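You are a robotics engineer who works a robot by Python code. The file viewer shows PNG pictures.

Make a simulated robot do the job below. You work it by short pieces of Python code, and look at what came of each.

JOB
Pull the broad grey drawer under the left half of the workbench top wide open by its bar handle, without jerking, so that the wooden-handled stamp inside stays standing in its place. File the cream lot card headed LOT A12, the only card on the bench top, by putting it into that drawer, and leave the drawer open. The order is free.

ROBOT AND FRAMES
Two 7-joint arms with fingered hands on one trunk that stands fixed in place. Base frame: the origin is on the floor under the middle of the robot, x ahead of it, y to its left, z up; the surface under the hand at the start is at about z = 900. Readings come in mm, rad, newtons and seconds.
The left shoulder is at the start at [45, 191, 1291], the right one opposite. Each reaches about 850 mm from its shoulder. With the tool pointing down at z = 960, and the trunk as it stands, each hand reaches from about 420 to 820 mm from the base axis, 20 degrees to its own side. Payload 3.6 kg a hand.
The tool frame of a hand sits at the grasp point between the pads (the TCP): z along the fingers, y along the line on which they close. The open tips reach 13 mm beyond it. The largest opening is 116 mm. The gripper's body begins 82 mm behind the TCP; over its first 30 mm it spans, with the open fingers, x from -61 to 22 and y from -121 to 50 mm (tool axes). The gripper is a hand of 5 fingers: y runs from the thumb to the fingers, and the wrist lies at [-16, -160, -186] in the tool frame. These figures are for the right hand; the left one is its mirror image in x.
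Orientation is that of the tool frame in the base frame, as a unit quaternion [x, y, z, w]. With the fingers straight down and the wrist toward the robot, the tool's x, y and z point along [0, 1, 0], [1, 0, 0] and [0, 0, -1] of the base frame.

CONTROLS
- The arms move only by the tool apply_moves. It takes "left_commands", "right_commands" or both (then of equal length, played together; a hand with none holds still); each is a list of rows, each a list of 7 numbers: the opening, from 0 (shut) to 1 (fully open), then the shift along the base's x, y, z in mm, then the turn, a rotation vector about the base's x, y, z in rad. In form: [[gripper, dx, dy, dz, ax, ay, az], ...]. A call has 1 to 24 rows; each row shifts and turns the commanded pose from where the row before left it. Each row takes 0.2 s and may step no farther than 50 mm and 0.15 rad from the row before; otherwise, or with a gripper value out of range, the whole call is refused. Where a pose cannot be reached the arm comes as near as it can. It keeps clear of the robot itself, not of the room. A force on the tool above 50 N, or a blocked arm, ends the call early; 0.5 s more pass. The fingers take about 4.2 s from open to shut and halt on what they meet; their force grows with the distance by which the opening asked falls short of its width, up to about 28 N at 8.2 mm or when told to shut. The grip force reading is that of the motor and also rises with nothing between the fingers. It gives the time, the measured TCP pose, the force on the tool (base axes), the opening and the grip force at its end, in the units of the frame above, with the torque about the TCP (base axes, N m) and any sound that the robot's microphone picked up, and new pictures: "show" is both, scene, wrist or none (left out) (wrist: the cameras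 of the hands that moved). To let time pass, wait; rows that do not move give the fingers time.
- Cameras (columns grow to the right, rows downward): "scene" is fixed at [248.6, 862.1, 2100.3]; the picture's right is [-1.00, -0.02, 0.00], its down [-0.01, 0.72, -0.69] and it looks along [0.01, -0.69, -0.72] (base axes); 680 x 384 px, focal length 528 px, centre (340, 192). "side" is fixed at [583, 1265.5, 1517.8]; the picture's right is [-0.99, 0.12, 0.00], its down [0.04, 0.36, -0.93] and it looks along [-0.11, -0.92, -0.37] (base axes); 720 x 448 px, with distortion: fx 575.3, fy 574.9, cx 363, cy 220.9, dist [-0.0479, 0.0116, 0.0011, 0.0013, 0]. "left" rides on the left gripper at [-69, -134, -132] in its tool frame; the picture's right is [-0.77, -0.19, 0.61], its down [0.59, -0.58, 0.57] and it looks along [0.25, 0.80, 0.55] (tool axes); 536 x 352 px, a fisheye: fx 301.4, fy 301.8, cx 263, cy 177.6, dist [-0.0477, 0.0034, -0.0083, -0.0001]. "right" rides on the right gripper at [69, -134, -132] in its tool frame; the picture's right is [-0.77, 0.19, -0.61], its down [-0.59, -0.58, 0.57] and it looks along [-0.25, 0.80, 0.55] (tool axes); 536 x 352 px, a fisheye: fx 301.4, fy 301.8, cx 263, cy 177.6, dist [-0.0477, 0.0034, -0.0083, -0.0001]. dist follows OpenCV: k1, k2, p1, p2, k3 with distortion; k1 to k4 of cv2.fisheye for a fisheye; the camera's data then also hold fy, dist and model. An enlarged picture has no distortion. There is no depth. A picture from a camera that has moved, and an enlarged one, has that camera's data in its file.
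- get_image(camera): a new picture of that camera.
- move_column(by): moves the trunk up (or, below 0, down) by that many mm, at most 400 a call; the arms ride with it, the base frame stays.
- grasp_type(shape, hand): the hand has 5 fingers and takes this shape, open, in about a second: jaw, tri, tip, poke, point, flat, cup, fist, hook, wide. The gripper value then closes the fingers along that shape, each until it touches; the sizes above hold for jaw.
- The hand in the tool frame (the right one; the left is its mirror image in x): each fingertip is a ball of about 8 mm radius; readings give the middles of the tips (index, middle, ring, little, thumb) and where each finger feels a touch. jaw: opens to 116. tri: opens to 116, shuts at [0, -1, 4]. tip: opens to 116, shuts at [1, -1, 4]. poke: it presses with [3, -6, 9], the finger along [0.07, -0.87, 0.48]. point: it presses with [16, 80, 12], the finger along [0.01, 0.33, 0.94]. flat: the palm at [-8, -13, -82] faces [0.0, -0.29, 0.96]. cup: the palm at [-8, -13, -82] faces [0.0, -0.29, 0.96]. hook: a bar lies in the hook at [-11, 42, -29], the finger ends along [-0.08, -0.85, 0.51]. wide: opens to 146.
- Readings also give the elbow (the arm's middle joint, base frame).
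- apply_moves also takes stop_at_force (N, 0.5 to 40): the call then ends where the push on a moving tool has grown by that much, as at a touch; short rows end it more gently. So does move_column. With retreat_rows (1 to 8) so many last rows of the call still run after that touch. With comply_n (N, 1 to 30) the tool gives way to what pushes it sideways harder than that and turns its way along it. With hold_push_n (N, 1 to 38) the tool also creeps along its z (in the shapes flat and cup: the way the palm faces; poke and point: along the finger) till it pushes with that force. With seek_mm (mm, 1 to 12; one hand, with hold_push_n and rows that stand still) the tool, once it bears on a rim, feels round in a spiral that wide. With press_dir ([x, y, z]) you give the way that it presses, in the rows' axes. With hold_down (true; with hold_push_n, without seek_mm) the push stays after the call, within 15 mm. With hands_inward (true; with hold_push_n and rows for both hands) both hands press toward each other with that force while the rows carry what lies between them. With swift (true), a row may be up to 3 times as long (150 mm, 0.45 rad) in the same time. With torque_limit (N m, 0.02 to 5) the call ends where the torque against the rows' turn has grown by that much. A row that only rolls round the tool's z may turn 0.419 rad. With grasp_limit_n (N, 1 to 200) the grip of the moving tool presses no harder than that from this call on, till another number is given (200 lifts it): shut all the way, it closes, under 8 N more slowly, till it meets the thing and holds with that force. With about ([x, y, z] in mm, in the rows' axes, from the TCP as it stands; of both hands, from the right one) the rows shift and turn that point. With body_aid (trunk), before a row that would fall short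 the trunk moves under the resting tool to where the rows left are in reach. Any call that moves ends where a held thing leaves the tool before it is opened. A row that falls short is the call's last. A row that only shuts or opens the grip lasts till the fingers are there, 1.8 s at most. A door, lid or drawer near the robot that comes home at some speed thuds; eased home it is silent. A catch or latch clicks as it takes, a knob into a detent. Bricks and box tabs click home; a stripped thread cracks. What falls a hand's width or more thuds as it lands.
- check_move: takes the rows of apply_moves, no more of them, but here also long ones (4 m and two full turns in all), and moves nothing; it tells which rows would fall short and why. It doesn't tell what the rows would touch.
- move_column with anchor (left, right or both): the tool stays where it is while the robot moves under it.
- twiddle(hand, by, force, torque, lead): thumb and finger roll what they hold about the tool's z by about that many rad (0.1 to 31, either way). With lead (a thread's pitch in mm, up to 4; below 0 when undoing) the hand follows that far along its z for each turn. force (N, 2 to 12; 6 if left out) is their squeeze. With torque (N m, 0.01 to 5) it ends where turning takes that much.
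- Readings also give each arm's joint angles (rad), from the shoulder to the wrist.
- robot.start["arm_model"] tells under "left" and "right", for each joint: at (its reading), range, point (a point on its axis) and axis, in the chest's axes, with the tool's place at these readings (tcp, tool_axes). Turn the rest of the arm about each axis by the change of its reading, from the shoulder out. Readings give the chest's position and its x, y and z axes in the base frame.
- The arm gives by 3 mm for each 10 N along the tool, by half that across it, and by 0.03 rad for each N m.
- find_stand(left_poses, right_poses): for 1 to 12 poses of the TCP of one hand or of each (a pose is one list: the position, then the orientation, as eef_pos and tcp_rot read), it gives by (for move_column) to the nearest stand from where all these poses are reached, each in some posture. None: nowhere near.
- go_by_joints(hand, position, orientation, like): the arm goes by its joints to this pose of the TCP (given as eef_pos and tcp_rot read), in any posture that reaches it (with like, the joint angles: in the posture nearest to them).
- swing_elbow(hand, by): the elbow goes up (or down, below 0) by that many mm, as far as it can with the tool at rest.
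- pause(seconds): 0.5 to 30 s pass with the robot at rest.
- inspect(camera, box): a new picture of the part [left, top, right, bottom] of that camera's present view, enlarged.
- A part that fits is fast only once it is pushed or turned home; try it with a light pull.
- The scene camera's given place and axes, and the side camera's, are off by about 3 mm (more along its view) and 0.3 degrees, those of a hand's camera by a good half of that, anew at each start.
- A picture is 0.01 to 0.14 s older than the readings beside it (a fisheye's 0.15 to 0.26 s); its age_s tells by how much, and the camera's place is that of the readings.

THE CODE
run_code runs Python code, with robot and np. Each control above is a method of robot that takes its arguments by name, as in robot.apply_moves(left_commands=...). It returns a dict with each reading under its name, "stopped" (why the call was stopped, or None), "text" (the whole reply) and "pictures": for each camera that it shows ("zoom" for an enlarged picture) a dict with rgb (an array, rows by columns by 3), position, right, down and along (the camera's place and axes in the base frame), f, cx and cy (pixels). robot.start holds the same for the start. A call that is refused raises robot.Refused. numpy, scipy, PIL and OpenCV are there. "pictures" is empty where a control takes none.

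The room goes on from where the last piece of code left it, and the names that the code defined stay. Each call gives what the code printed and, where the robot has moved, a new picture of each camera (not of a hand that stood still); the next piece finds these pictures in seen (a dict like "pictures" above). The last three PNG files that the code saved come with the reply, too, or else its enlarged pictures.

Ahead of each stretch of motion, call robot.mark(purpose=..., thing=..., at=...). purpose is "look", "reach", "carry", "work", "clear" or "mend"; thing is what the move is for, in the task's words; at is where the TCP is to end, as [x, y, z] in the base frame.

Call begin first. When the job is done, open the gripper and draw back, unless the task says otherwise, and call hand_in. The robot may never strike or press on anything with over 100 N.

Request:
begin()

```text
The code runs in /workdir/runs/start0.
time_s: 0.0
left_eef_pos: [497.8, -34.5, 1131.1]
left_tcp_rot: [0.707, 0.707, 0.0, 0.0]
left_ft_force: [-0.5, -0.1, 0.1]
left_moment: [0.01, 0.0, -0.03]
left_finger_gap: 115.9
left_grip_force: 0.1
left_shape: jaw
left_fingertips: [[-9.4, 66.2, 4.1], [10.6, 65.8, 4.4], [27.7, 65.9, -0.9], [44.0, 65.4, -20.2], [-0.2, -67.5, 4.8]]
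left_joint angles: [0.757, -0.197, -0.36, 2.056, -0.368, -2.005, 0.38]
left_elbow: [241.7, 91.0, 1071.2]
right_eef_pos: [392.3, -380.5, 1106.2]
right_tcp_rot: [0.707, 0.707, 0.0, 0.001]
right_ft_force: [-0.1, 0.5, 0.7]
right_moment: [0.04, 0.01, -0.02]
right_finger_gap: 116.1
right_grip_force: 0.0
right_shape: jaw
right_fingertips: [[8.6, 66.0, 5.2], [-9.5, 65.9, 5.3], [-27.8, 65.4, -0.6], [-44.0, 65.8, -20.7], [-0.2, -66.8, 3.6]]
right_joint angles: [-0.492, 1.306, 0.63, 2.318, 1.11, -1.037, 0.529]
right_elbow: [-31.6, -496.8, 1232.1]
trunk travel left (down, up): [-480.0, 282.0]
chest position: [11.4, -1.2, 1288.3]
chest axes: [[0.9993, 0.0, -0.0376], [0.0, 1.0, 0.0004], [0.0376, -0.0004, 0.9993]]
at 0 s; pictures: scene, right, left, side
```

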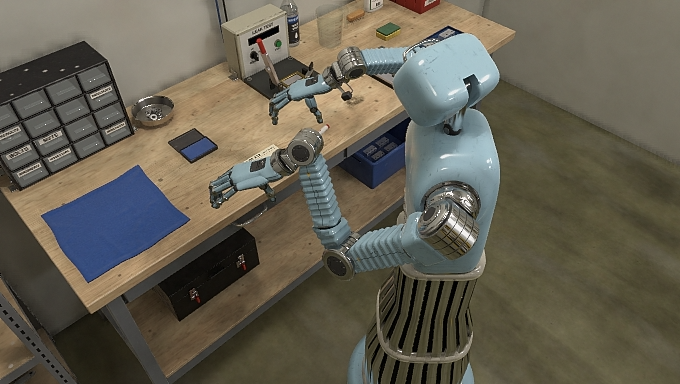

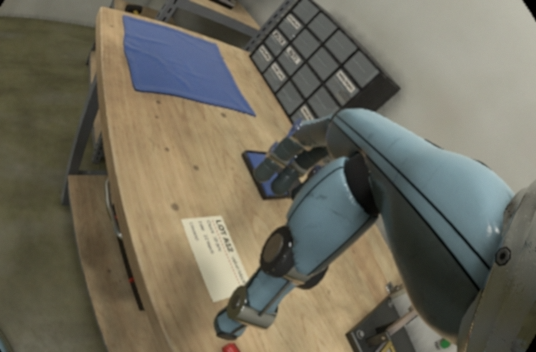

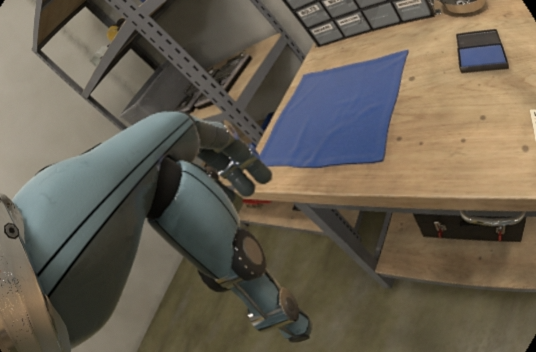

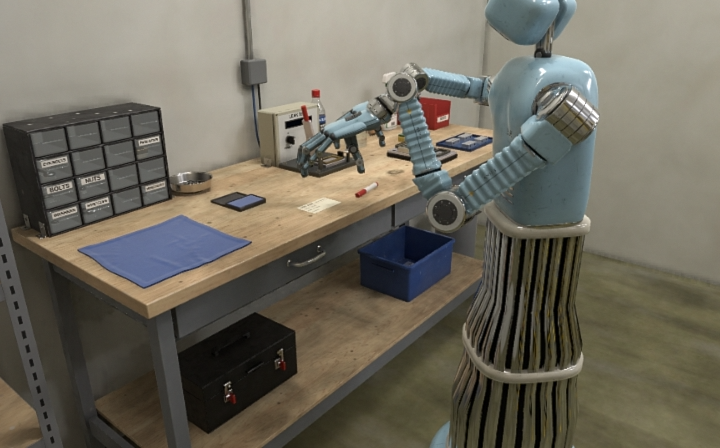

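```python
import json
from PIL import Image
S=robot.start
print(S.keys())
for k,v in S['pictures'].items():
    print(k,{a:b for a,b in v.items() if a!='rgb'})
print(json.dumps(S['arm_model'],default=str))
z1=robot.inspect(camera='side',box=[240,170,420,290])
z2=robot.inspect(camera='scene',box=[190,120,350,240])
for z in (z1,z2):
    print({a:b for a,b in z['pictures']['zoom'].items() if a!='rgb'}, z['pictures']['zoom']['rgb'].shape)
```

```text
dict_keys(['stopped', 'text', 'time_s', 'left_eef_pos', 'left_tcp_rot', 'left_ft_force', 'left_moment', 'left_finger_gap', 'left_grip_force', 'left_shape', 'left_fingertips', 'left_joint angles', 'left_elbow', 'right_eef_pos', 'right_tcp_rot', 'right_ft_force', 'right_moment', 'right_finger_gap', 'right_grip_force', 'right_shape', 'right_fingertips', 'right_joint angles', 'right_elbow', 'trunk travel left (down, up)', 'chest position', 'chest axes', 'pictures', 'arm_model'])
scene {'position': array([ 248.6,  862.1, 2100.3]), 'right': array([-0.9998, -0.0187,  0.    ]), 'down': array([-0.0136,  0.7247, -0.689 ]), 'along': array([ 0.0129, -0.6889, -0.7248]), 'f': 527.5, 'cx': 340.0, 'cy': 192.0, 'age_s': 0.067}
right {'position': array([ 259. , -311.3, 1237.6]), 'right': array([ 0.1872, -0.7691,  0.6112]), 'down': array([-0.5778, -0.5894, -0.5646]), 'along': array([ 0.7944, -0.2474, -0.5547]), 'f': 301.4, 'cx': 263.0, 'cy': 177.6, 'fy': 301.8, 'dist': array([-0.0477,  0.0034, -0.0083, -0.0001]), 'model': 'fisheye', 'age_s': 0.175}
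left {'position': array([ 363.2, -104.1, 1262.9]), 'right': array([-0.1872, -0.7689, -0.6114]), 'down': array([-0.5776,  0.5896, -0.5646]), 'along': array([ 0.7946,  0.2474, -0.5545]), 'f': 301.4, 'cx': 263.0, 'cy': 177.6, 'fy': 301.8, 'dist': array([-0.0477,  0.0034, -0.0083, -0.0001]), 'model': 'fisheye', 'age_s': 0.188}
side {'position': array([ 583. , 1265.5, 1517.8]), 'right': array([-0.9927,  0.1209,  0.    ]), 'down': array([ 0.0444,  0.3647, -0.93  ]), 'along': array([-0.1125, -0.9232, -0.3674]), 'f': 575.3, 'cx': 363.0, 'cy': 220.9, 'fy': 574.9, 'dist': array([-0.0479,  0.0116,  0.0011,  0.0013,  0.    ]), 'model': 'radial', 'age_s': 0.095}
{"left": {"at": [0.75817, -0.19687, -0.35919, 2.05687, -0.36757, -2.00503, 0.37996], "range": [[-1.15192, 2.96706], [-0.40143, 2.56563], [-2.56563, 2.56563], [0.03491, 2.51327], [-2.86234, 2.86234], [-2.00713, 2.00713], [-3.00197, 3.00197]], "point": [[19.7, 125.1, 0.1], [33.6, 191.5, 5.3], [90.1, 166.5, -64.9], [238.6, 93.0, -210.2], [281.9, 48.0, -136.3], [324.3, -17.8, 43.2], [366.6, -17.8, 7.9]], "axis": [[0.0, -0.9555, -0.2951], [0.726, -0.2029, 0.6571], [-0.6046, 0.267, 0.7505], [-0.562, -0.8107, -0.1643], [-0.2167, 0.336, -0.9166], [-0.2376, -0.9288, -0.2843], [-0.7678, 0.0003, 0.6407]], "slides": [false, false, false, false, false, false, false], "tcp": [491.3, -34.0, -137.0], "tool_axes": [[-0.0001, 1.0, -0.0005], [0.9993, 0.0001, 0.0376], [0.0376, -0.0005, -0.9993]]}, "right": {"at": [-0.49183, 1.30568, 0.63006, 2.31867, 1.11055, -1.0376, 0.52883], "range": [[-1.15192, 2.96706], [-0.40143, 2.56563], [-2.56563, 2.56563], [0.03491, 2.51327], [-2.86234, 2.86234], [-2.00713, 2.00713], [-3.00197, 3.00197]], "point": [[19.7, -124.1, 0.2], [10.2, -191.4, 2.5], [-13.4, -280.0, -16.3], [-41.0, -495.0, -55.9], [52.2, -480.8,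 -34.7], [221.9, -395.6, 13.3], [264.1, -395.6, -21.9]], "axis": [[-0.0001, -0.9552, 0.2959], [-0.8815, 0.1398, 0.4509], [-0.2529, -0.9464, -0.201], [-0.1972, -0.153, 0.9684], [0.8664, 0.435, 0.2452], [0.3234, -0.863, 0.3882], [0.768, -0.0003, -0.6404]], "slides": [false, false, false, false, false, false, false], "tcp": [388.9, -379.4, -166.8], "tool_axes": [[-0.0004, 1.0, -0.0008], [0.9993, 0.0004, 0.038], [0.038, -0.0008, -0.9993]]}}
{'position': array([ 583. , 1265.5, 1517.8]), 'right': array([-0.9927,  0.1209,  0.    ]), 'down': array([ 0.0444,  0.3647, -0.93  ]), 'along': array([-0.1125, -0.9232, -0.3674]), 'f': 2147.9, 'cx': 483.9, 'cy': 191.0, 'age_s': 0.095} (450, 720, 3)
{'position': array([ 248.6,  862.1, 2100.3]), 'right': array([-0.9998, -0.0187,  0.    ]), 'down': array([-0.0136,  0.7247, -0.689 ]), 'along': array([ 0.0129, -0.6889, -0.7248]), 'f': 1688.1, 'cx': 564.0, 'cy': 230.4, 'age_s': 0.067} (384, 680, 3)
at 0 s; pictures: 002_zoom.png, 003_zoom.png
```

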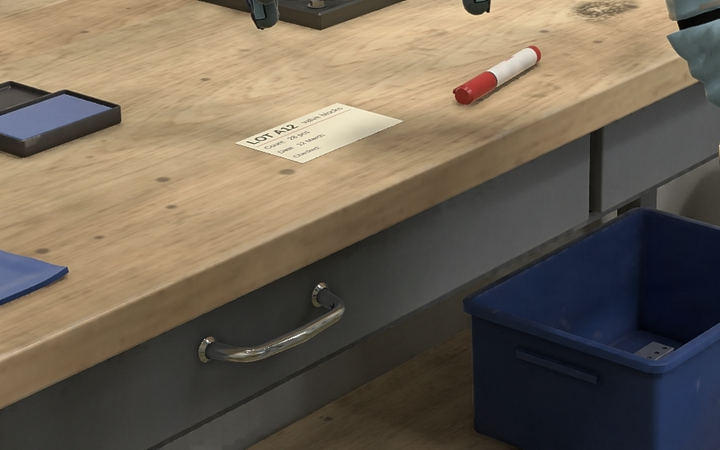

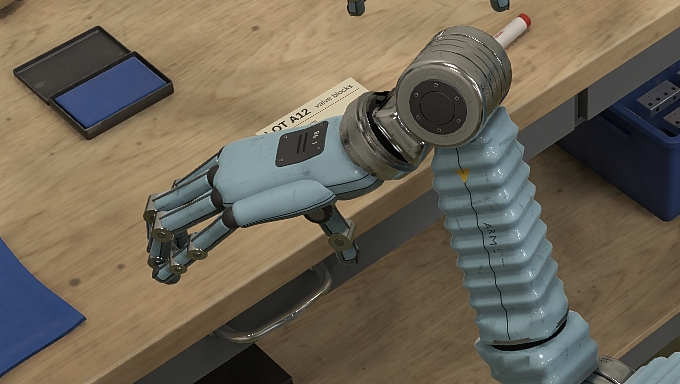

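```python
import cv2
def ray(c,u,v):
    f=c['f']; fy=c.get('fy',f)
    K=np.array([[f,0,c['cx']],[0,fy,c['cy']],[0,0,1.]])
    p=np.array([[[u,v]]],float)
    m=c.get('model')
    if m=='fisheye': x,y=cv2.fisheye.undistortPoints(p,K,np.array(c['dist'],float))[0,0]
    elif m: x,y=cv2.undistortPoints(p,K,np.array(c['dist'],float))[0,0]
    else: x,y=(u-c['cx'])/f,(v-c['cy'])/fy
    d=x*np.array(c['right'])+y*np.array(c['down'])+np.array(c['along'])
    return np.array(c['position'],float),d/np.linalg.norm(d)
def proj(c,P):
    P=np.atleast_2d(np.array(P,float))-c['position']
    q=np.stack([P@c['right'],P@c['down'],P@c['along']],1)
    f=c['f']; fy=c.get('fy',f)
    K=np.array([[f,0,c['cx']],[0,fy,c['cy']],[0,0,1.]])
    m=c.get('model')
    if m=='fisheye': return cv2.fisheye.projectPoints(q[None],np.zeros(3),np.zeros(3),K,np.array(c['dist'],float))[0][0]
    return cv2.projectPoints(q,np.zeros(3),np.zeros(3),K,np.array(c['dist'],float) if m else None)[0][:,0]
def onz(c,u,v,z):
    o,d=ray(c,u,v); return o+d*(z-o[2])/d[2]
def tri(*obs):
    A=np.zeros((3,3));b=np.zeros(3);rs=[]
    for c,u,v in obs:
        o,d=ray(c,u,v);M=np.eye(3)-np.outer(d,d);A+=M;b+=M@o;rs.append((M,o))
    p=np.linalg.solve(A,b)
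    return p,[round(float(np.linalg.norm(M@(p-o))),1) for M,o in rs]
def zoom(cam,box,name=None):
    z=robot.inspect(camera=cam,box=box)['pictures']['zoom']
    if name: Image.fromarray(z['rgb']).save(name)
    return z
np.set_printoptions(precision=2,suppress=True)
Z1=z1['pictures']['zoom'];Z2=z2['pictures']['zoom']
hs=zoom('side',[270,230,350,280],'a.png')
hc=zoom('scene',[220,195,290,235],'b.png')
hr=zoom('right',[130,190,290,320],'c.png')
```

```text
at 0 s; pictures: a.png, b.png, c.png
```

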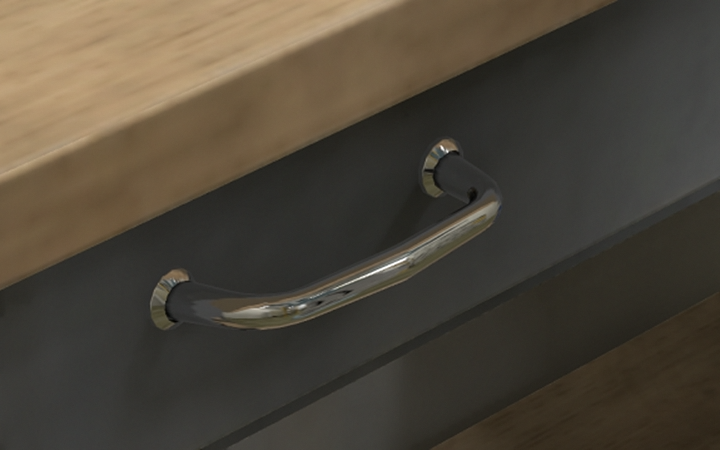

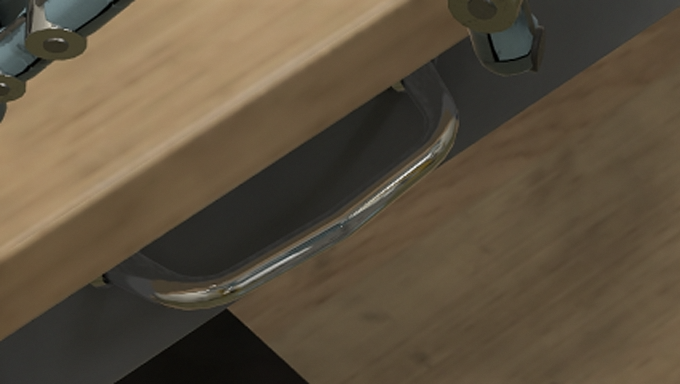

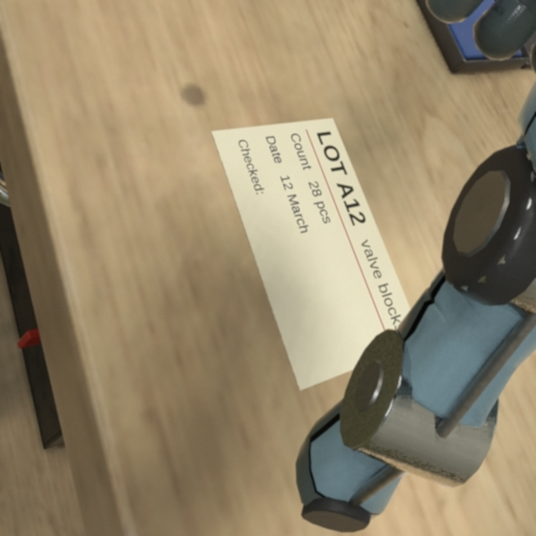

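```python
cs=zoom('side',[285,185,355,225],'a.png')
es=zoom('side',[110,230,290,350],'b.png')
ec=zoom('scene',[60,190,260,330],'c.png')
print('card', tri((Z1,235,143),(hr,332,118)),tri((Z1,301,162.5),(hr,212,131)),tri((Z1,403,121),(hr,300,390)),tri((Z1,338,102.5),(Z2,351,78)))
print('handle mid',tri((hs,392,268),(hc,338,233)))
print('handle ends',tri((hs,175,300),(hc,114,266)),tri((hs,445,170),(hc,412,71)))
```

```text
card (array([ 585.61, -412.6 ,  902.36]), [0.2, 0.2]) (array([ 533.13, -359.64,  902.45]), [0.6, 0.6]) (array([ 443.11, -448.3 ,  902.78]), [0.3, 0.3]) (array([ 498.34, -488.07,  909.21]), [2.5, 2.5])
handle mid (array([ 543.88, -242.88,  803.92]), [0.8, 0.8])
handle ends (array([ 614.57, -224.1 ,  806.39]), [2.5, 2.5]) (array([ 525.15, -313.34,  806.7 ]), [3.0, 3.0])
at 0 s; pictures: a.png, b.png, c.png
```

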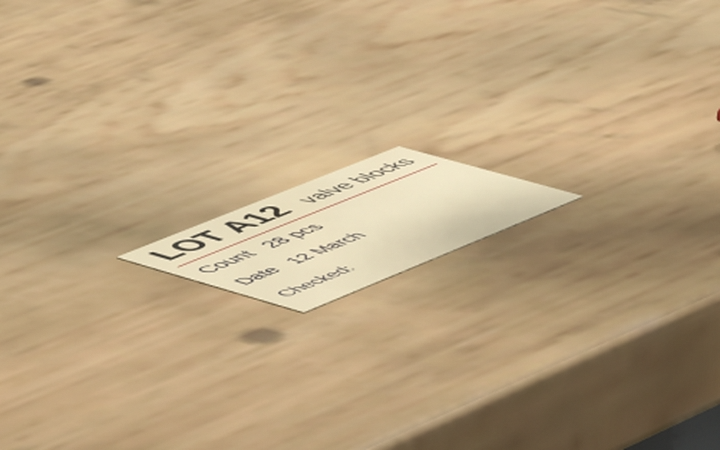

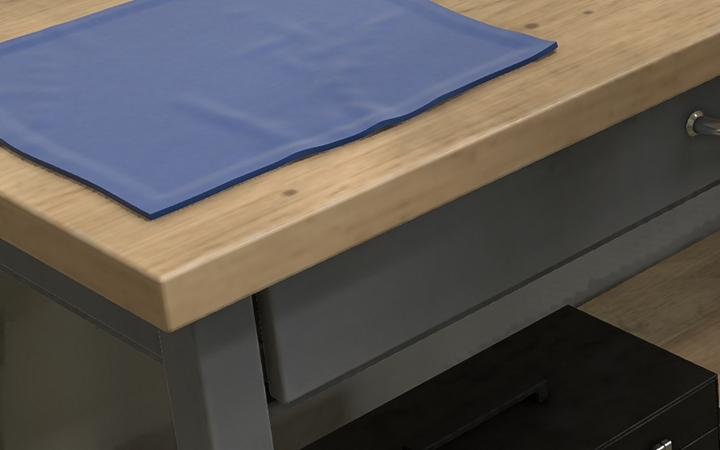

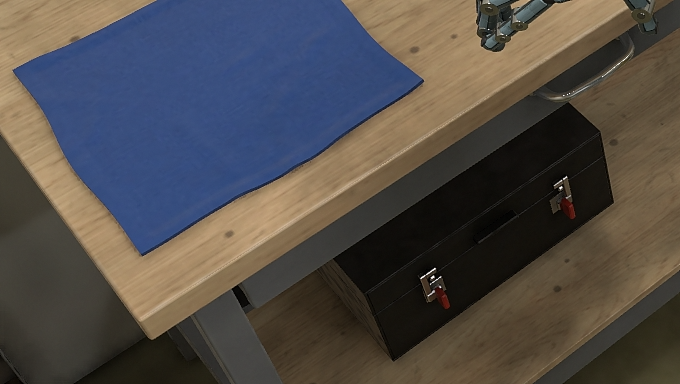

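```python
print('corner top',tri((es,163,277),(ec,139,320)),'bottom',tri((es,167,333),(ec,151,340)))
print('knot',tri((es,289,193),(ec,229,234)))
print('knot card',tri((cs,261,336),(hr,193,95)))
print('drawer lower left',tri((es,284,404),(ec,256,309)))
print('drawer lower right',tri((Z1,589,213),(Z2,575,126)))
for p in [(117,257),(304,312),(583,196),(400,146)]: print('card',onz(cs,*p,902))
print('edge top')
for c,u,v in [(es,163,277),(es,440,144),(es,715,13),(hs,0,178),(hs,410,0),(Z1,0,352),(Z1,680,58),(cs,720,303),(cs,385,449)]: print(onz(c,u,v,900))
for c,u,v in [(ec,139,320),(ec,450,125),(Z2,680,-3),(hc,0,255),(hc,400,5)]: print('scene',onz(c,u,v,900))
print('edge bottom')
for c,u,v in [(es,167,333),(es,719,73),(hs,0,290),(hs,618,0),(Z1,0,408),(Z1,690,86)]: print(onz(c,u,v,860))
# rectified top view
def rect(c,z,x0,x1,y0,y1,s=1.0):
    xs=np.arange(x1,x0,-s);ys=np.arange(y1,y0,-s)
    X,Y=np.meshgrid(xs,ys,indexing='ij')
    uv=proj(c,np.stack([X.ravel(),Y.ravel(),np.full(X.size,z)],1)).reshape(*X.shape,2).astype(np.float32)
    return cv2.remap(c['rgb'],uv[...,0],uv[...,1],cv2.INTER_LINEAR)
Image.fromarray(rect(S['pictures']['scene'],902,-300,1400,-1400,400,2)).save('a.png')
b=zoom('side',[380,130,660,448],'b.png')
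c_=zoom('side',[280,80,430,190],'c.png')
```

```text
corner top (array([914.22, 149.88, 906.47]), [2.8, 2.8]) bottom (array([916.73, 148.88, 868.86]), [2.2, 2.2])
knot (array([860.62,  50.49, 905.08]), [2.2, 2.2])
knot card (array([ 545.27, -342.52,  901.77]), [0.2, 0.2])
drawer lower left (array([883.76,  38.25, 746.33]), [2.0, 2.0])
drawer lower right (array([ 260.6 , -581.52,  756.82]), [2.5, 2.5])
card [ 585.98 -413.85  902.  ]
card [ 532.18 -360.42  902.  ]
card [ 442.19 -451.14  902.  ]
card [ 495.64 -504.96  902.  ]
edge top
[914.51 140.68 900.  ]
[774.68 -15.9  900.  ]
[ 594.42 -215.77  900.  ]
[ 658.43 -113.4   900.  ]
[ 534.82 -233.92  900.  ]
[744.79 -39.19 900.  ]
[ 172.45 -598.48  900.  ]
[ 409.68 -358.34  900.  ]
[ 514.31 -255.79  900.  ]
scene [921.07 145.13 900.  ]
scene [673.79 -96.18 900.  ]
scene [ 145.79 -644.87  900.  ]
scene [ 626.52 -150.48  900.  ]
scene [ 515.29 -259.    900.  ]
edge bottom
[918.74 135.61 860.  ]
[ 593.41 -195.19  860.  ]
[ 661.04 -122.49  860.  ]
[ 462.84 -322.62  860.  ]
[747.87 -37.09 860.  ]
[ 154.07 -633.56  860.  ]
at 0 s; pictures: a.png, b.png, c.png
```

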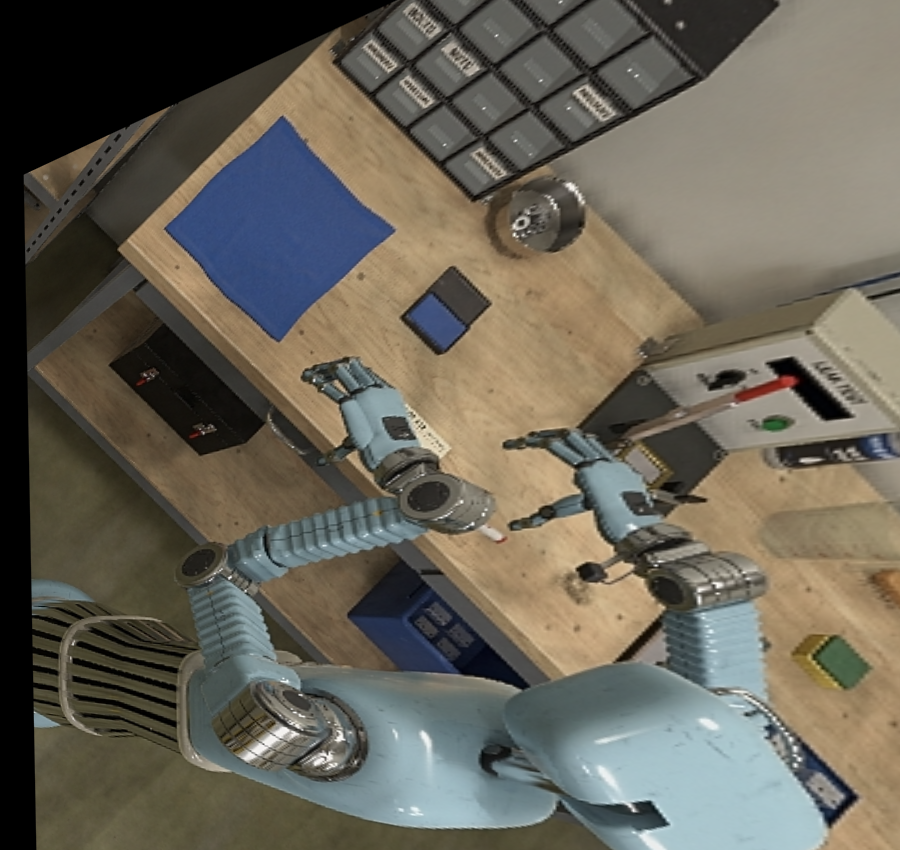

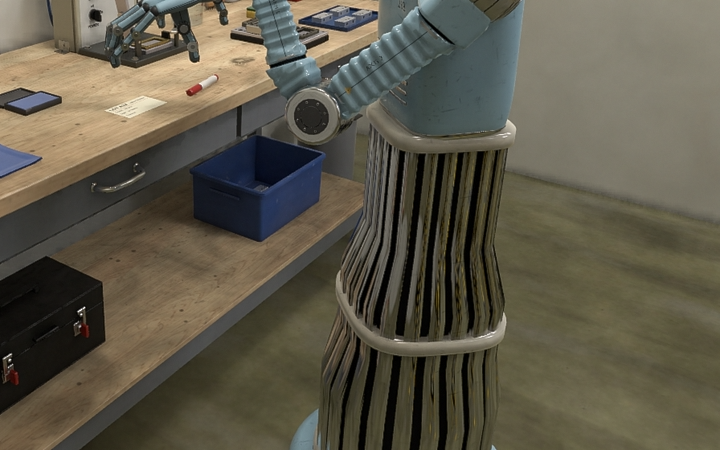

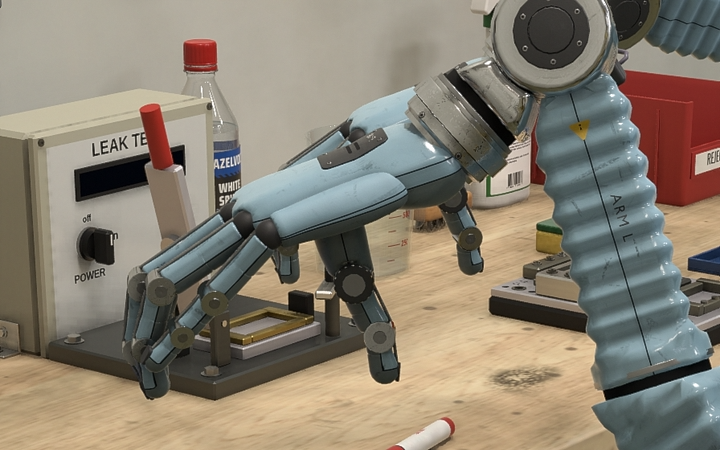

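```python
from scipy.spatial.transform import Rotation as R, Slerp
from scipy.optimize import least_squares
U=np.array([1,1,0])/2**.5; N=np.array([1,-1,0])/2**.5; K=np.array([0,0,1.])
def B(u,n,z): return u*U+n*N+z*K
def UN(p): p=np.array(p); return np.array([p@U,p@N,p[...,2]]).T
def Rdown(th,yaw=0,roll=0):
    th=np.radians(th); z=np.sin(th)*N-np.cos(th)*K; y=np.cos(th)*N+np.sin(th)*K
    return R.from_rotvec(K*np.radians(yaw))*R.from_rotvec(N*np.radians(roll))*R.from_matrix(np.stack([np.cross(y,z),y,z],1))
def Rup(ph,yaw=0):
    ph=np.radians(ph); z=np.cos(ph)*N-np.sin(ph)*K; y=-np.sin(ph)*N-np.cos(ph)*K
    return R.from_rotvec(K*np.radians(yaw))*R.from_matrix(np.stack([np.cross(y,z),y,z],1))
AM=S['arm_model']; CP=np.array(S['chest position']); CA=np.array(S['chest axes']).T
def fk(h,q,cp=None,ca=None):
    cp=CP if cp is None else cp; ca=CA if ca is None else ca
    m=AM[h];Rm=np.eye(3);t=np.zeros(3);pts=[]
    for i in range(7):
        p=np.array(m['point'][i]);a=np.array(m['axis'][i]);a=a/np.linalg.norm(a)
        pts.append(Rm@p+t)
        Ri=cv2.Rodrigues(a*(q[i]-m['at'][i]))[0]
        t=t+Rm@(p-Ri@p);Rm=Rm@Ri
    return cp+ca@(Rm@np.array(m['tcp'])+t), ca@Rm@np.array(m['tool_axes']).T, cp+np.array(pts)@ca.T
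def ik(h,p,r,q0,cp=None,w=0.5):
    rg=np.array(AM[h]['range']);Rt=r.as_matrix();q0=np.clip(q0,rg[:,0]+1e-3,rg[:,1]-1e-3)
    def f(q):
        P,Rm,_=fk(h,q,cp)
        return np.r_[P-p,200*R.from_matrix(Rm@Rt.T).as_rotvec(),w*(q-q0)]
    s=least_squares(f,q0,bounds=(rg[:,0],rg[:,1]),max_nfev=60)
    return s.x,np.linalg.norm(s.fun[:6])
for h in('left','right'):
    print(fk(h,S[h+'_joint angles']))
def delta(p0,r0,p1,r1,g): return [g,*map(float,np.array(p1)-p0),*map(float,(r1*r0.inv()).as_rotvec())]
pL=np.array(S['left_eef_pos']);rL=R.from_quat(S['left_tcp_rot']);pR=np.array(S['right_eef_pos']);rR=R.from_quat(S['right_tcp_rot'])
for name,r in [('up0',Rup(0)),('up15',Rup(15)),('up15y-20',Rup(15,-20)),('dn65',Rdown(65)),('dn65y-25',Rdown(65,-25)),('dn45',Rdown(45))]:
  for h in('left','right'):
    for nn in (300,250,200):
        o=robot.find_stand(**{h+'_poses':[[*B(213,n,804),*r.as_quat()] for n in (556,450,350,nn)]})
        print(name,h,nn,o['text'][:200])
```

```text
(array([ 497.06,  -35.16, 1132.17]), array([[-0.,  1., -0.],
       [ 1.,  0.,  0.],
       [ 0., -0., -1.]]), array([[  31.09,  123.9 , 1287.71],
       [  45.16,  190.3 , 1292.39],
       [  98.9 ,  165.34, 1220.05],
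       [ 241.67,   91.9 , 1069.08],
       [ 287.82,   46.8 , 1141.17],
       [ 337.22,  -19.24, 1318.78],
       [ 378.11,  -19.18, 1281.86]]))
(array([ 393.93, -380.83, 1106.88]), array([[ 0.,  1.,  0.],
       [ 1., -0., -0.],
       [-0.,  0., -1.]]), array([[  31.09, -125.3 , 1287.71],
       [  21.68, -192.6 , 1290.34],
       [  -2.6 , -281.2 , 1272.43],
       [ -31.66, -496.2 , 1233.88],
       [  62.29, -482.05, 1251.53],
       [ 233.74, -396.96, 1293.07],
       [ 274.6 , -396.98, 1256.33]]))
up0 left 300 by: -100.0
up0 left 250 by: -100.0
up0 left 200 by: -100.0
up0 right 300 by: 0.0
up0 right 250 by: 0.0
up0 right 200 by: 0.0
up15 left 300 by: -200.0
up15 left 250 by: -100.0
up15 left 200 by: -100.0
up15 right 300 by: None
up15 right 250 by: None
up15 right 200 by: None
up15y-20 left 300 by: -200.0
up15y-20 left 250 by: -100.0
up15y-20 left 200 by: -100.0
up15y-20 right 300 by: 0.0
up15y-20 right 250 by: None
up15y-20 right 200 by: None
dn65 left 300 by: -300.0
dn65 left 250 by: -300.0
dn65 left 200 by: -300.0
dn65 right 300 by: None
dn65 right 250 by: None
dn65 right 200 by: None
dn65y-25 left 300 by: -300.0
dn65y-25 left 250 by: -300.0
dn65y-25 left 200 by: -300.0
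dn65y-25 right 300 by: None
dn65y-25 right 250 by: None
dn65y-25 right 200 by: None
dn45 left 300 by: -200.0
dn45 left 250 by: -200.0
dn45 left 200 by: -200.0
dn45 right 300 by: -100.0
dn45 right 250 by: None
dn45 right 200 by: None
at 0 s; pictures: scene, side
```

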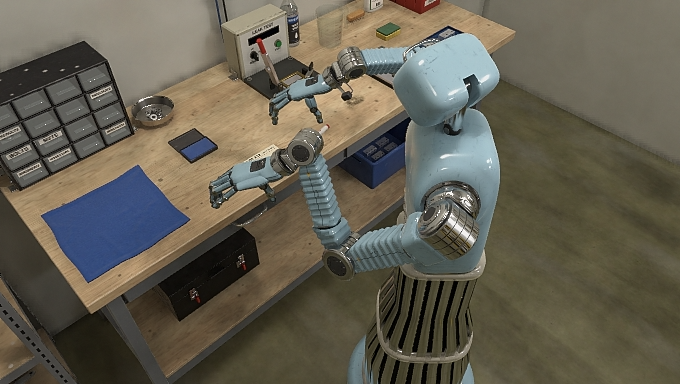

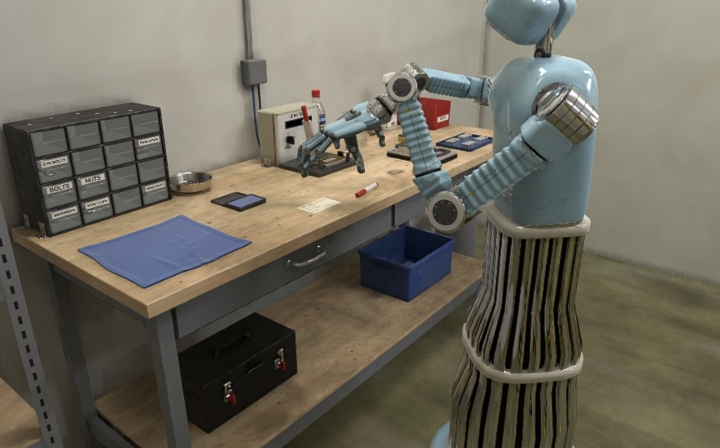

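```python
ts=zoom('side',[420,180,640,448],'a.png')
tc=zoom('scene',[330,190,540,384],'b.png')
hl=zoom('left',[400,150,536,270],'c.png')
```

```text
at 0 s; pictures: a.png, b.png, c.png
```

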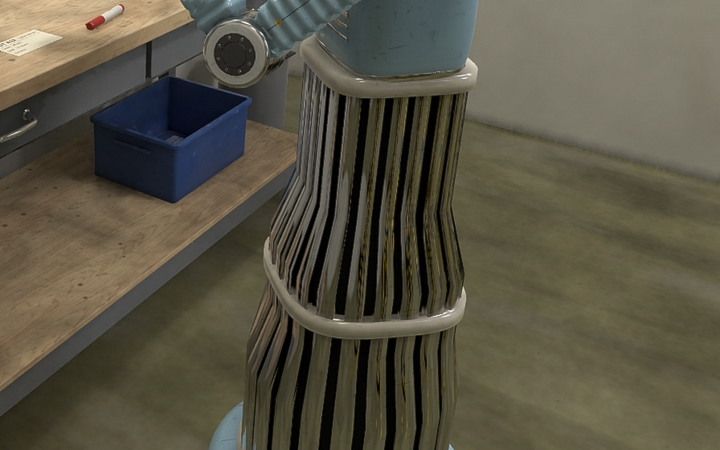

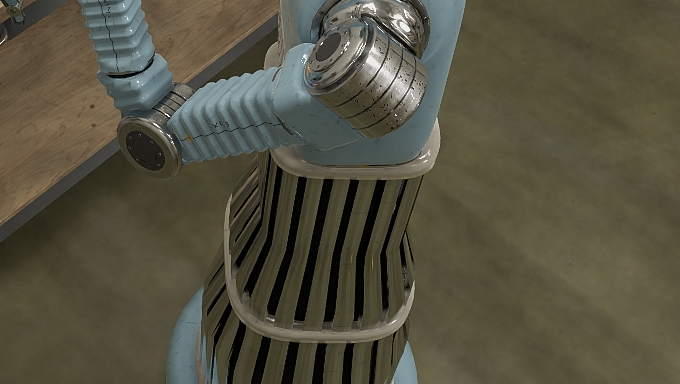

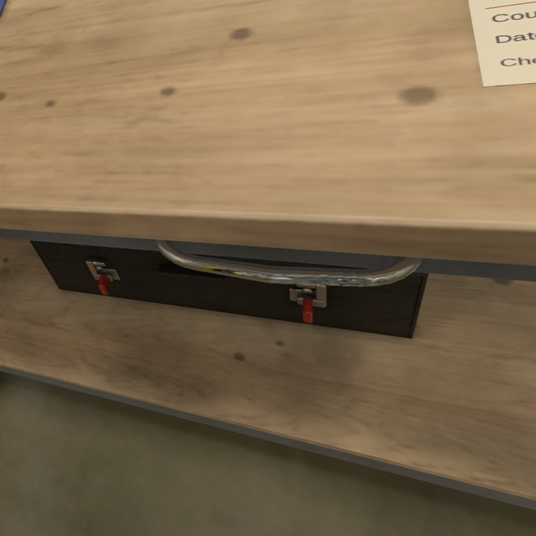

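```python
t1=zoom('side',[10,200,250,400],'a.png')
t2=zoom('scene',[255,40,385,135],'b.png')
t3=zoom('scene',[200,120,340,215],'c.png')
```

```text
at 0 s; pictures: a.png, b.png, c.png
```

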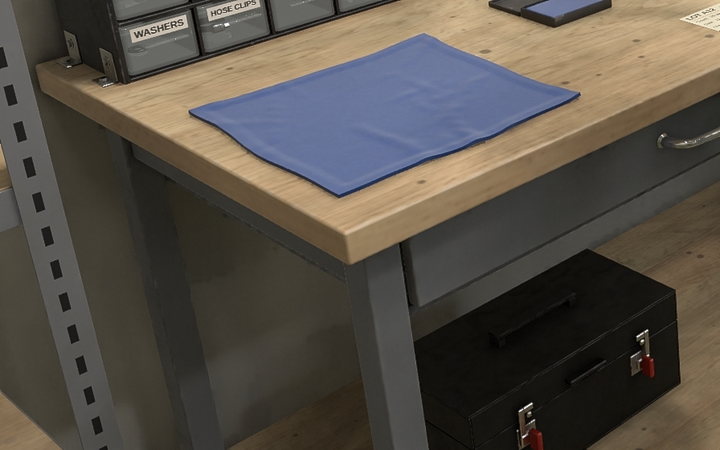

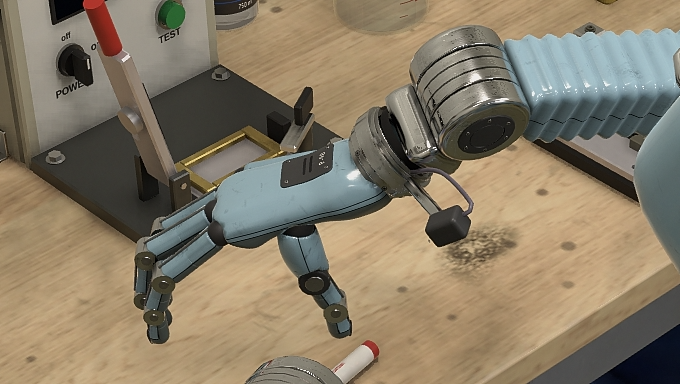

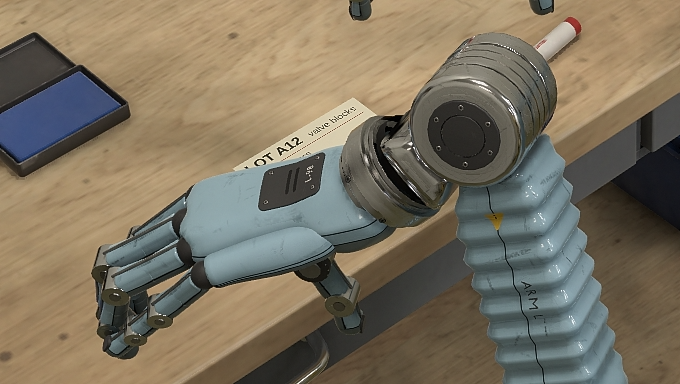

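```python
for nm,a,b_ in [('ringPIP',(160,290),(114,296)),('litPIP',(214,302),(160,322)),('litMCP',(266,234),(201,275)),('ringMCP',(240,222),(184,250)),('thIP',(378,337),(338,306)),('thMCP',(355,283),(312,268)),('litDIP',(182,337),(141,339)),('midPIP',(137,286),(102,272))]:
    p,e=tri((c_,*a),(t3,*b_));print(nm,rL.inv().apply(p-pL),e)
print('ring top FL',tri((ts,350,90),(tc,296,168)),'back',tri((ts,468,82),(tc,424,168)))
print('ring mid FL',tri((ts,312,323),(tc,256,327)),'back',tri((ts,450,320),(tc,388,330)))
print('bench back',UN(onz(t1,37,65,902)))
print('marker',UN(onz(Z1,462,96,911)),UN(onz(Z1,537,53,911)),UN(onz(t3,574,25,911)))
print('inkpad',[UN(onz(t3,*p,915)) for p in [(130,108),(22,170),(78,62)]])
print('fixture',[UN(onz(t2,*p,915)) for p in [(30,160),(140,240),(222,65)]], UN(tri((t2,98,2),(c_,150,108))[0]))
p,e=tri((hs,392,268),(hc,338,233),(hl,290,277));print('handle',UN(p),e)
for q in [(163,245),(200,266),(250,274),(290,277),(340,279),(385,277),(412,263)]: print(UN(onz(hl,*q,804)))
print('edge L',[UN(onz(hl,*q,902)) for q in [(0,208),(268,214),(536,222)]])
print('edge R',[UN(onz(hr,*q,902)) for q in [(0,30),(60,270),(125,536)]])
print('card',[UN(onz(hr,*q,902.5)) for q in [(332,118),(212,131),(300,390)]],UN(onz(hl,484,86,902.5)))
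print(tri((hl,484,86),(hr,212,131),(cs,304,312)),tri((hl,418,96),(cs,261,336),(hr,193,95)))
```

```text
ringPIP [ 45.6   62.64 -62.67] [1.9, 1.9]
litPIP [ 62.41  33.71 -59.25] [1.6, 1.6]
litMCP [ 59.02   4.83 -95.34] [1.9, 1.9]
ringMCP [ 41.73  17.33 -98.12] [1.5, 1.5]
thIP [ 14.1  -61.17 -22.95] [1.9, 1.9]
thMCP [ 12.82 -48.41 -54.64] [1.7, 1.7]
litDIP [ 56.03  50.46 -37.9 ] [0.4, 0.4]
midPIP [ 23.02  74.68 -59.42] [1.7, 1.7]
ring top FL (array([  84.95,   98.49, 1002.83]), [4.5, 4.5]) back (array([ -78.57,  103.79, 1010.51]), [0.7, 0.7])
ring mid FL (array([114.41, 129.3 , 636.87]), [8.9, 8.9]) back (array([-92.04, 132.47, 630.26]), [0.9, 0.9])
bench back [ 749.5  1235.08  902.  ]
marker [-67.06 617.11 911.  ] [-204.1   638.37  911.  ] [-190.51  640.88  911.  ]
inkpad [array([153.83, 815.14, 915.  ]), array([260.61, 813.15, 915.  ]), array([151.64, 894.99, 915.  ])]
fixture [array([-143.96, 1072.8 ,  915.  ]), array([-140.07,  899.6 ,  915.  ]), array([-385.06, 1072.38,  915.  ])] [-132.18  907.1  1158.7 ]
handle [200.03 567.46 791.45] [3.7, 7.0, 5.9]
[262.08 575.43 804.  ]
[239.64 560.46 804.  ]
[213.35 557.96 804.  ]
[194.25 558.63 804.  ]
[172.29 560.63 804.  ]
[154.01 564.88 804.  ]
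[143.21 575.95 804.  ]
edge L [array([344.66, 544.31, 902.  ]), array([200.62, 547.78, 902.  ]), array([116.27, 548.78, 902.  ])]
edge R [array([182.54, 545.7 , 902.  ]), array([ 70.4 , 545.93, 902.  ]), array([-26.98, 545.65, 902.  ])]
card [array([122.14, 705.46, 902.5 ]), array([122.31, 630.63, 902.5 ]), array([ -3.78, 630.16, 902.5 ])] [123.49 628.95 902.5 ]
(array([ 532.38, -358.78,  902.22]), [1.0, 0.7, 0.4]) (array([ 545.29, -341.86,  901.5 ]), [1.0, 0.6, 0.6])
at 0 s; pictures: none, as the robot has not moved
```

```python
def rows_long(p0,r0,wps,g=1.0):
    out=[]
    for p,r in wps:
        out.append(delta(p0,r0,p,r,g));p0,r0=np.array(p),r
    return out
def simpath(h,q,p0,r0,wps,cp=None,n=6,verbose=True):
    for p,r in wps:
        sl=Slerp([0,1],R.concatenate([r0,r]));emax=0
        for t in np.linspace(0,1,n+1)[1:]:
            q,e=ik(h,p0+(p-p0)*t,sl(t),q,cp);emax=max(e,emax)
        pts=fk(h,q,cp)[2]
        if verbose: print(UN(p),'q',q,'err %.1f'%emax,'elb',UN(pts[3]),'wr',UN(pts[5]))
        p0,r0=p,r
    return q
for dz in (100,140,180):
  for ph in (0,8):
    off=np.array([0,0,dz])
    wps=[(B(203,490,799),Rup(ph)),(B(203,562,799),Rup(ph)),(B(203,400,799),Rup(ph)),(B(203,260,799),Rup(ph)),(B(203,200,799),Rup(ph)),(B(203,200,950),Rup(ph)),(B(70,480,930),Rup(ph)),(B(70,530,902),Rup(ph)),(B(100,420,800),Rup(35))]
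    o=robot.check_move(left_commands=rows_long(pL,rL,[(p+off,r) for p,r in wps],0.4))
    print(dz,ph,o['text'])
    if ph==0: simpath('left',np.array(S['left_joint angles']),pL-off,rL,wps,CP-off)
```

```text
100 0 left hand would fall short: row 1, 2, 3, 4, 5, 6, 7, 8, 9 (row 1: the arm would meet the robot's body; short by 16.0 mm and 0.14 rad; another posture of the arm reaches the last pose; with body_aid the robot looks for a place from which the rows are in reach)
left fingertips at the last pose, as now bent (base frame): [[350.0, -196.0, 844.0], [336.0, -209.0, 844.0], [321.0, -219.0, 847.0], [298.0, -219.0, 858.0], [397.0, -256.0, 953.0]]
[203. 490. 799.] q [ 0.2  -0.4  -0.42  1.53 -0.07 -1.13  2.81] err 0.0 elb [108.24  28.94 912.34] wr [186.85 303.65 959.12]
[203. 562. 799.] q [ 0.52 -0.4  -0.39  1.16 -0.03 -1.    2.99] err 0.0 elb [153.47  88.41 944.35] wr [186.84 375.65 959.11]
[203. 400. 799.] q [ 0.   -0.17 -0.58  1.89  0.02 -1.23  2.88] err 0.0 elb [119.37 -57.12 881.86] wr [186.85 213.65 959.11]
[203. 260. 799.] q [-0.34  0.11 -0.6   2.29  0.13 -1.22  2.82] err 0.0 elb [ 100.58 -193.81  889.43] wr [186.85  73.65 959.12]
[203. 200. 799.] q [-0.49  0.26 -0.56  2.41  0.21 -1.13  2.79] err 0.0 elb [  95.11 -257.28  914.18] wr [186.85  13.65 959.12]
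[203. 200. 950.] q [-0.15 -0.4  -0.2   2.51  0.19 -2.01  2.4 ] err 80.1 elb [ 53.5  -38.62 901.95] wr [ 251.68   77.27 1078.39]
[ 70. 480. 930.] q [ 0.16 -0.4  -0.8   1.86 -0.13 -1.41  3.  ] err 42.2 elb [ 91.63  22.52 912.85] wr [  90.2   268.74 1065.21]
[ 70. 530. 902.] q [ 0.32 -0.4  -0.7   1.62 -0.01 -1.26  3.  ] err 46.1 elb [118.14  51.84 923.09] wr [ 105.44  317.81 1036.82]
[100. 420. 800.] q [ 0.32 -0.4  -0.65  1.58 -0.08 -1.82  3.  ] err 45.4 elb [120.04  52.51 923.18] wr [ 119.94  323.31 1025.67]
100 8 left hand would fall short: row 1, 2, 3, 4, 5, 6, 7, 8, 9 (row 1: the arm would meet the robot's body; short by 19.0 mm and 0.157 rad; another posture of the arm reaches the last pose; with body_aid the robot looks for a place from which the rows are in reach)
left fingertips at the last pose, as now bent (base frame): [[350.0, -196.0, 844.0], [336.0, -209.0, 844.0], [321.0, -219.0, 847.0], [298.0, -219.0, 858.0], [397.0, -256.0, 953.0]]
140 0 left hand would fall short: row 1, 2, 3, 4, 5, 6, 7, 8, 9 (row 1: the arm would meet the robot's body; short by 15.0 mm and 0.14 rad; another posture of the arm reaches the last pose; with body_aid the robot looks for a place from which the rows are in reach)
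left fingertips at the last pose, as now bent (base frame): [[350.0, -196.0, 884.0], [336.0, -209.0, 884.0], [321.0, -219.0, 887.0], [298.0, -219.0, 898.0], [397.0, -256.0, 993.0]]
[203. 490. 799.] q [ 0.24 -0.4  -0.44  1.62 -0.08 -1.26  2.85] err 0.0 elb [113.59  36.4  875.19] wr [186.85 303.65 959.12]
[203. 562. 799.] q [ 0.54 -0.4  -0.39  1.27 -0.02 -1.12  3.  ] err 1.0 elb [155.59  92.09 907.17] wr [188.12 375.13 958.79]
[203. 400. 799.] q [ 0.05 -0.18 -0.59  1.98  0.01 -1.37  2.92] err 0.0 elb [125.32 -44.65 843.65] wr [186.85 213.65 959.11]
[203. 260. 799.] q [-0.3   0.09 -0.61  2.4   0.11 -1.37  2.86] err 0.0 elb [ 106.11 -180.05  845.3 ] wr [186.85  73.65 959.11]
[203. 200. 799.] q [-0.78 -0.4  -0.36  2.51  0.2  -1.44  2.07] err 1.1 elb [ -63.31 -126.95  921.16] wr [186.98  13.9  957.88]
[203. 200. 950.] q [ 0.19  0.11 -0.13  2.51  0.85 -2.01  3.  ] err 93.9 elb [231.89 -76.31 844.77] wr [ 301.49   74.23 1082.1 ]
[ 70. 480. 930.] q [ 0.25 -0.4  -0.78  1.93 -0.09 -1.5   3.  ] err 54.6 elb [104.72  37.53 877.48] wr [  97.58  264.51 1057.11]
[ 70. 530. 902.] q [ 0.39 -0.4  -0.69  1.69  0.02 -1.35  3.  ] err 52.8 elb [127.78  64.01 889.24] wr [ 111.41  315.77 1031.32]
[100. 420. 800.] q [ 0.38 -0.4  -0.65  1.66 -0.05 -1.93  3.  ] err 52.2 elb [127.63  62.39 888.21] wr [ 123.3   319.19 1021.87]
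140 8 left hand would fall short: row 1, 2, 3, 4, 5, 6, 7, 8, 9 (row 1: the arm would meet the robot's body; short by 195.0 mm and 1.937 rad; another posture of the arm reaches the last pose; with body_aid the robot looks for a place from which the rows are in reach)
left fingertips at the last pose, as now bent (base frame): [[350.0, -196.0, 884.0], [336.0, -209.0, 884.0], [321.0, -219.0, 887.0], [298.0, -219.0, 898.0], [397.0, -256.0, 993.0]]
180 0 left hand would fall short: row 1, 2, 3, 4, 5, 6, 7, 8, 9 (row 1: the arm would meet the robot's body; short by 189.0 mm and 2.164 rad; another posture of the arm reaches the last pose; with body_aid the robot looks for a place from which the rows are in reach)
left fingertips at the last pose, as now bent (base frame): [[350.0, -196.0, 924.0], [336.0, -209.0, 924.0], [321.0, -219.0, 927.0], [298.0, -219.0, 938.0], [397.0, -256.0, 1033.0]]
[203. 490. 799.] q [ 0.3  -0.4  -0.46  1.7  -0.07 -1.38  2.9 ] err 0.0 elb [122.2   47.76 840.06] wr [186.85 303.65 959.11]
[203. 562. 799.] q [ 0.58 -0.4  -0.39  1.36  0.   -1.24  3.  ] err 4.1 elb [160.03  98.79 872.55] wr [191.76 373.69 957.74]
[203. 400. 799.] q [ 0.1  -0.21 -0.59  2.06 -0.   -1.5   2.94] err 0.0 elb [129.91 -26.5  807.72] wr [186.85 213.65 959.11]
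[203. 260. 799.] q [-0.24  0.05 -0.61  2.5   0.09 -1.55  2.88] err 0.0 elb [ 111.06 -156.45  800.54] wr [186.85  73.65 959.11]
[203. 200. 799.] q [-0.72 -0.4  -0.35  2.51  0.23 -1.45  2.09] err 32.3 elb [ -54.48 -121.47  873.29] wr [192.41  21.28 923.31]
[203. 200. 950.] q [-0.1  -0.4  -1.09  2.51 -0.85 -2.01  2.84] err 106.8 elb [ 39.21 -26.26 831.09] wr [  79.18  112.74 1081.92]
[ 70. 480. 930.] q [ 0.34 -0.4  -0.75  1.98 -0.04 -1.59  3.  ] err 68.9 elb [120.02  55.72 845.13] wr [ 106.06  261.32 1048.52]
[ 70. 530. 902.] q [ 0.47 -0.4  -0.66  1.74  0.06 -1.44  3.  ] err 60.4 elb [139.49  79.29 858.45] wr [ 118.42  314.61 1025.82]
[100. 420. 800.] q [ 0.44 -0.4  -0.64  1.73 -0.02 -2.01  3.  ] err 60.1 elb [135.76  73.15 854.44] wr [ 126.69  313.97 1014.93]
180 8 left hand would fall short: row 1, 2, 3, 4, 5, 6, 7, 8, 9 (row 1: the arm would meet the robot's body; short by 197.0 mm and 2.217 rad; another posture of the arm reaches the last pose; with body_aid the robot looks for a place from which the rows are in reach)
left fingertips at the last pose, as now bent (base frame): [[350.0, -196.0, 924.0], [336.0, -209.0, 924.0], [321.0, -219.0, 927.0], [298.0, -219.0, 938.0], [397.0, -256.0, 1033.0]]
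at 0 s; pictures: scene, side
```

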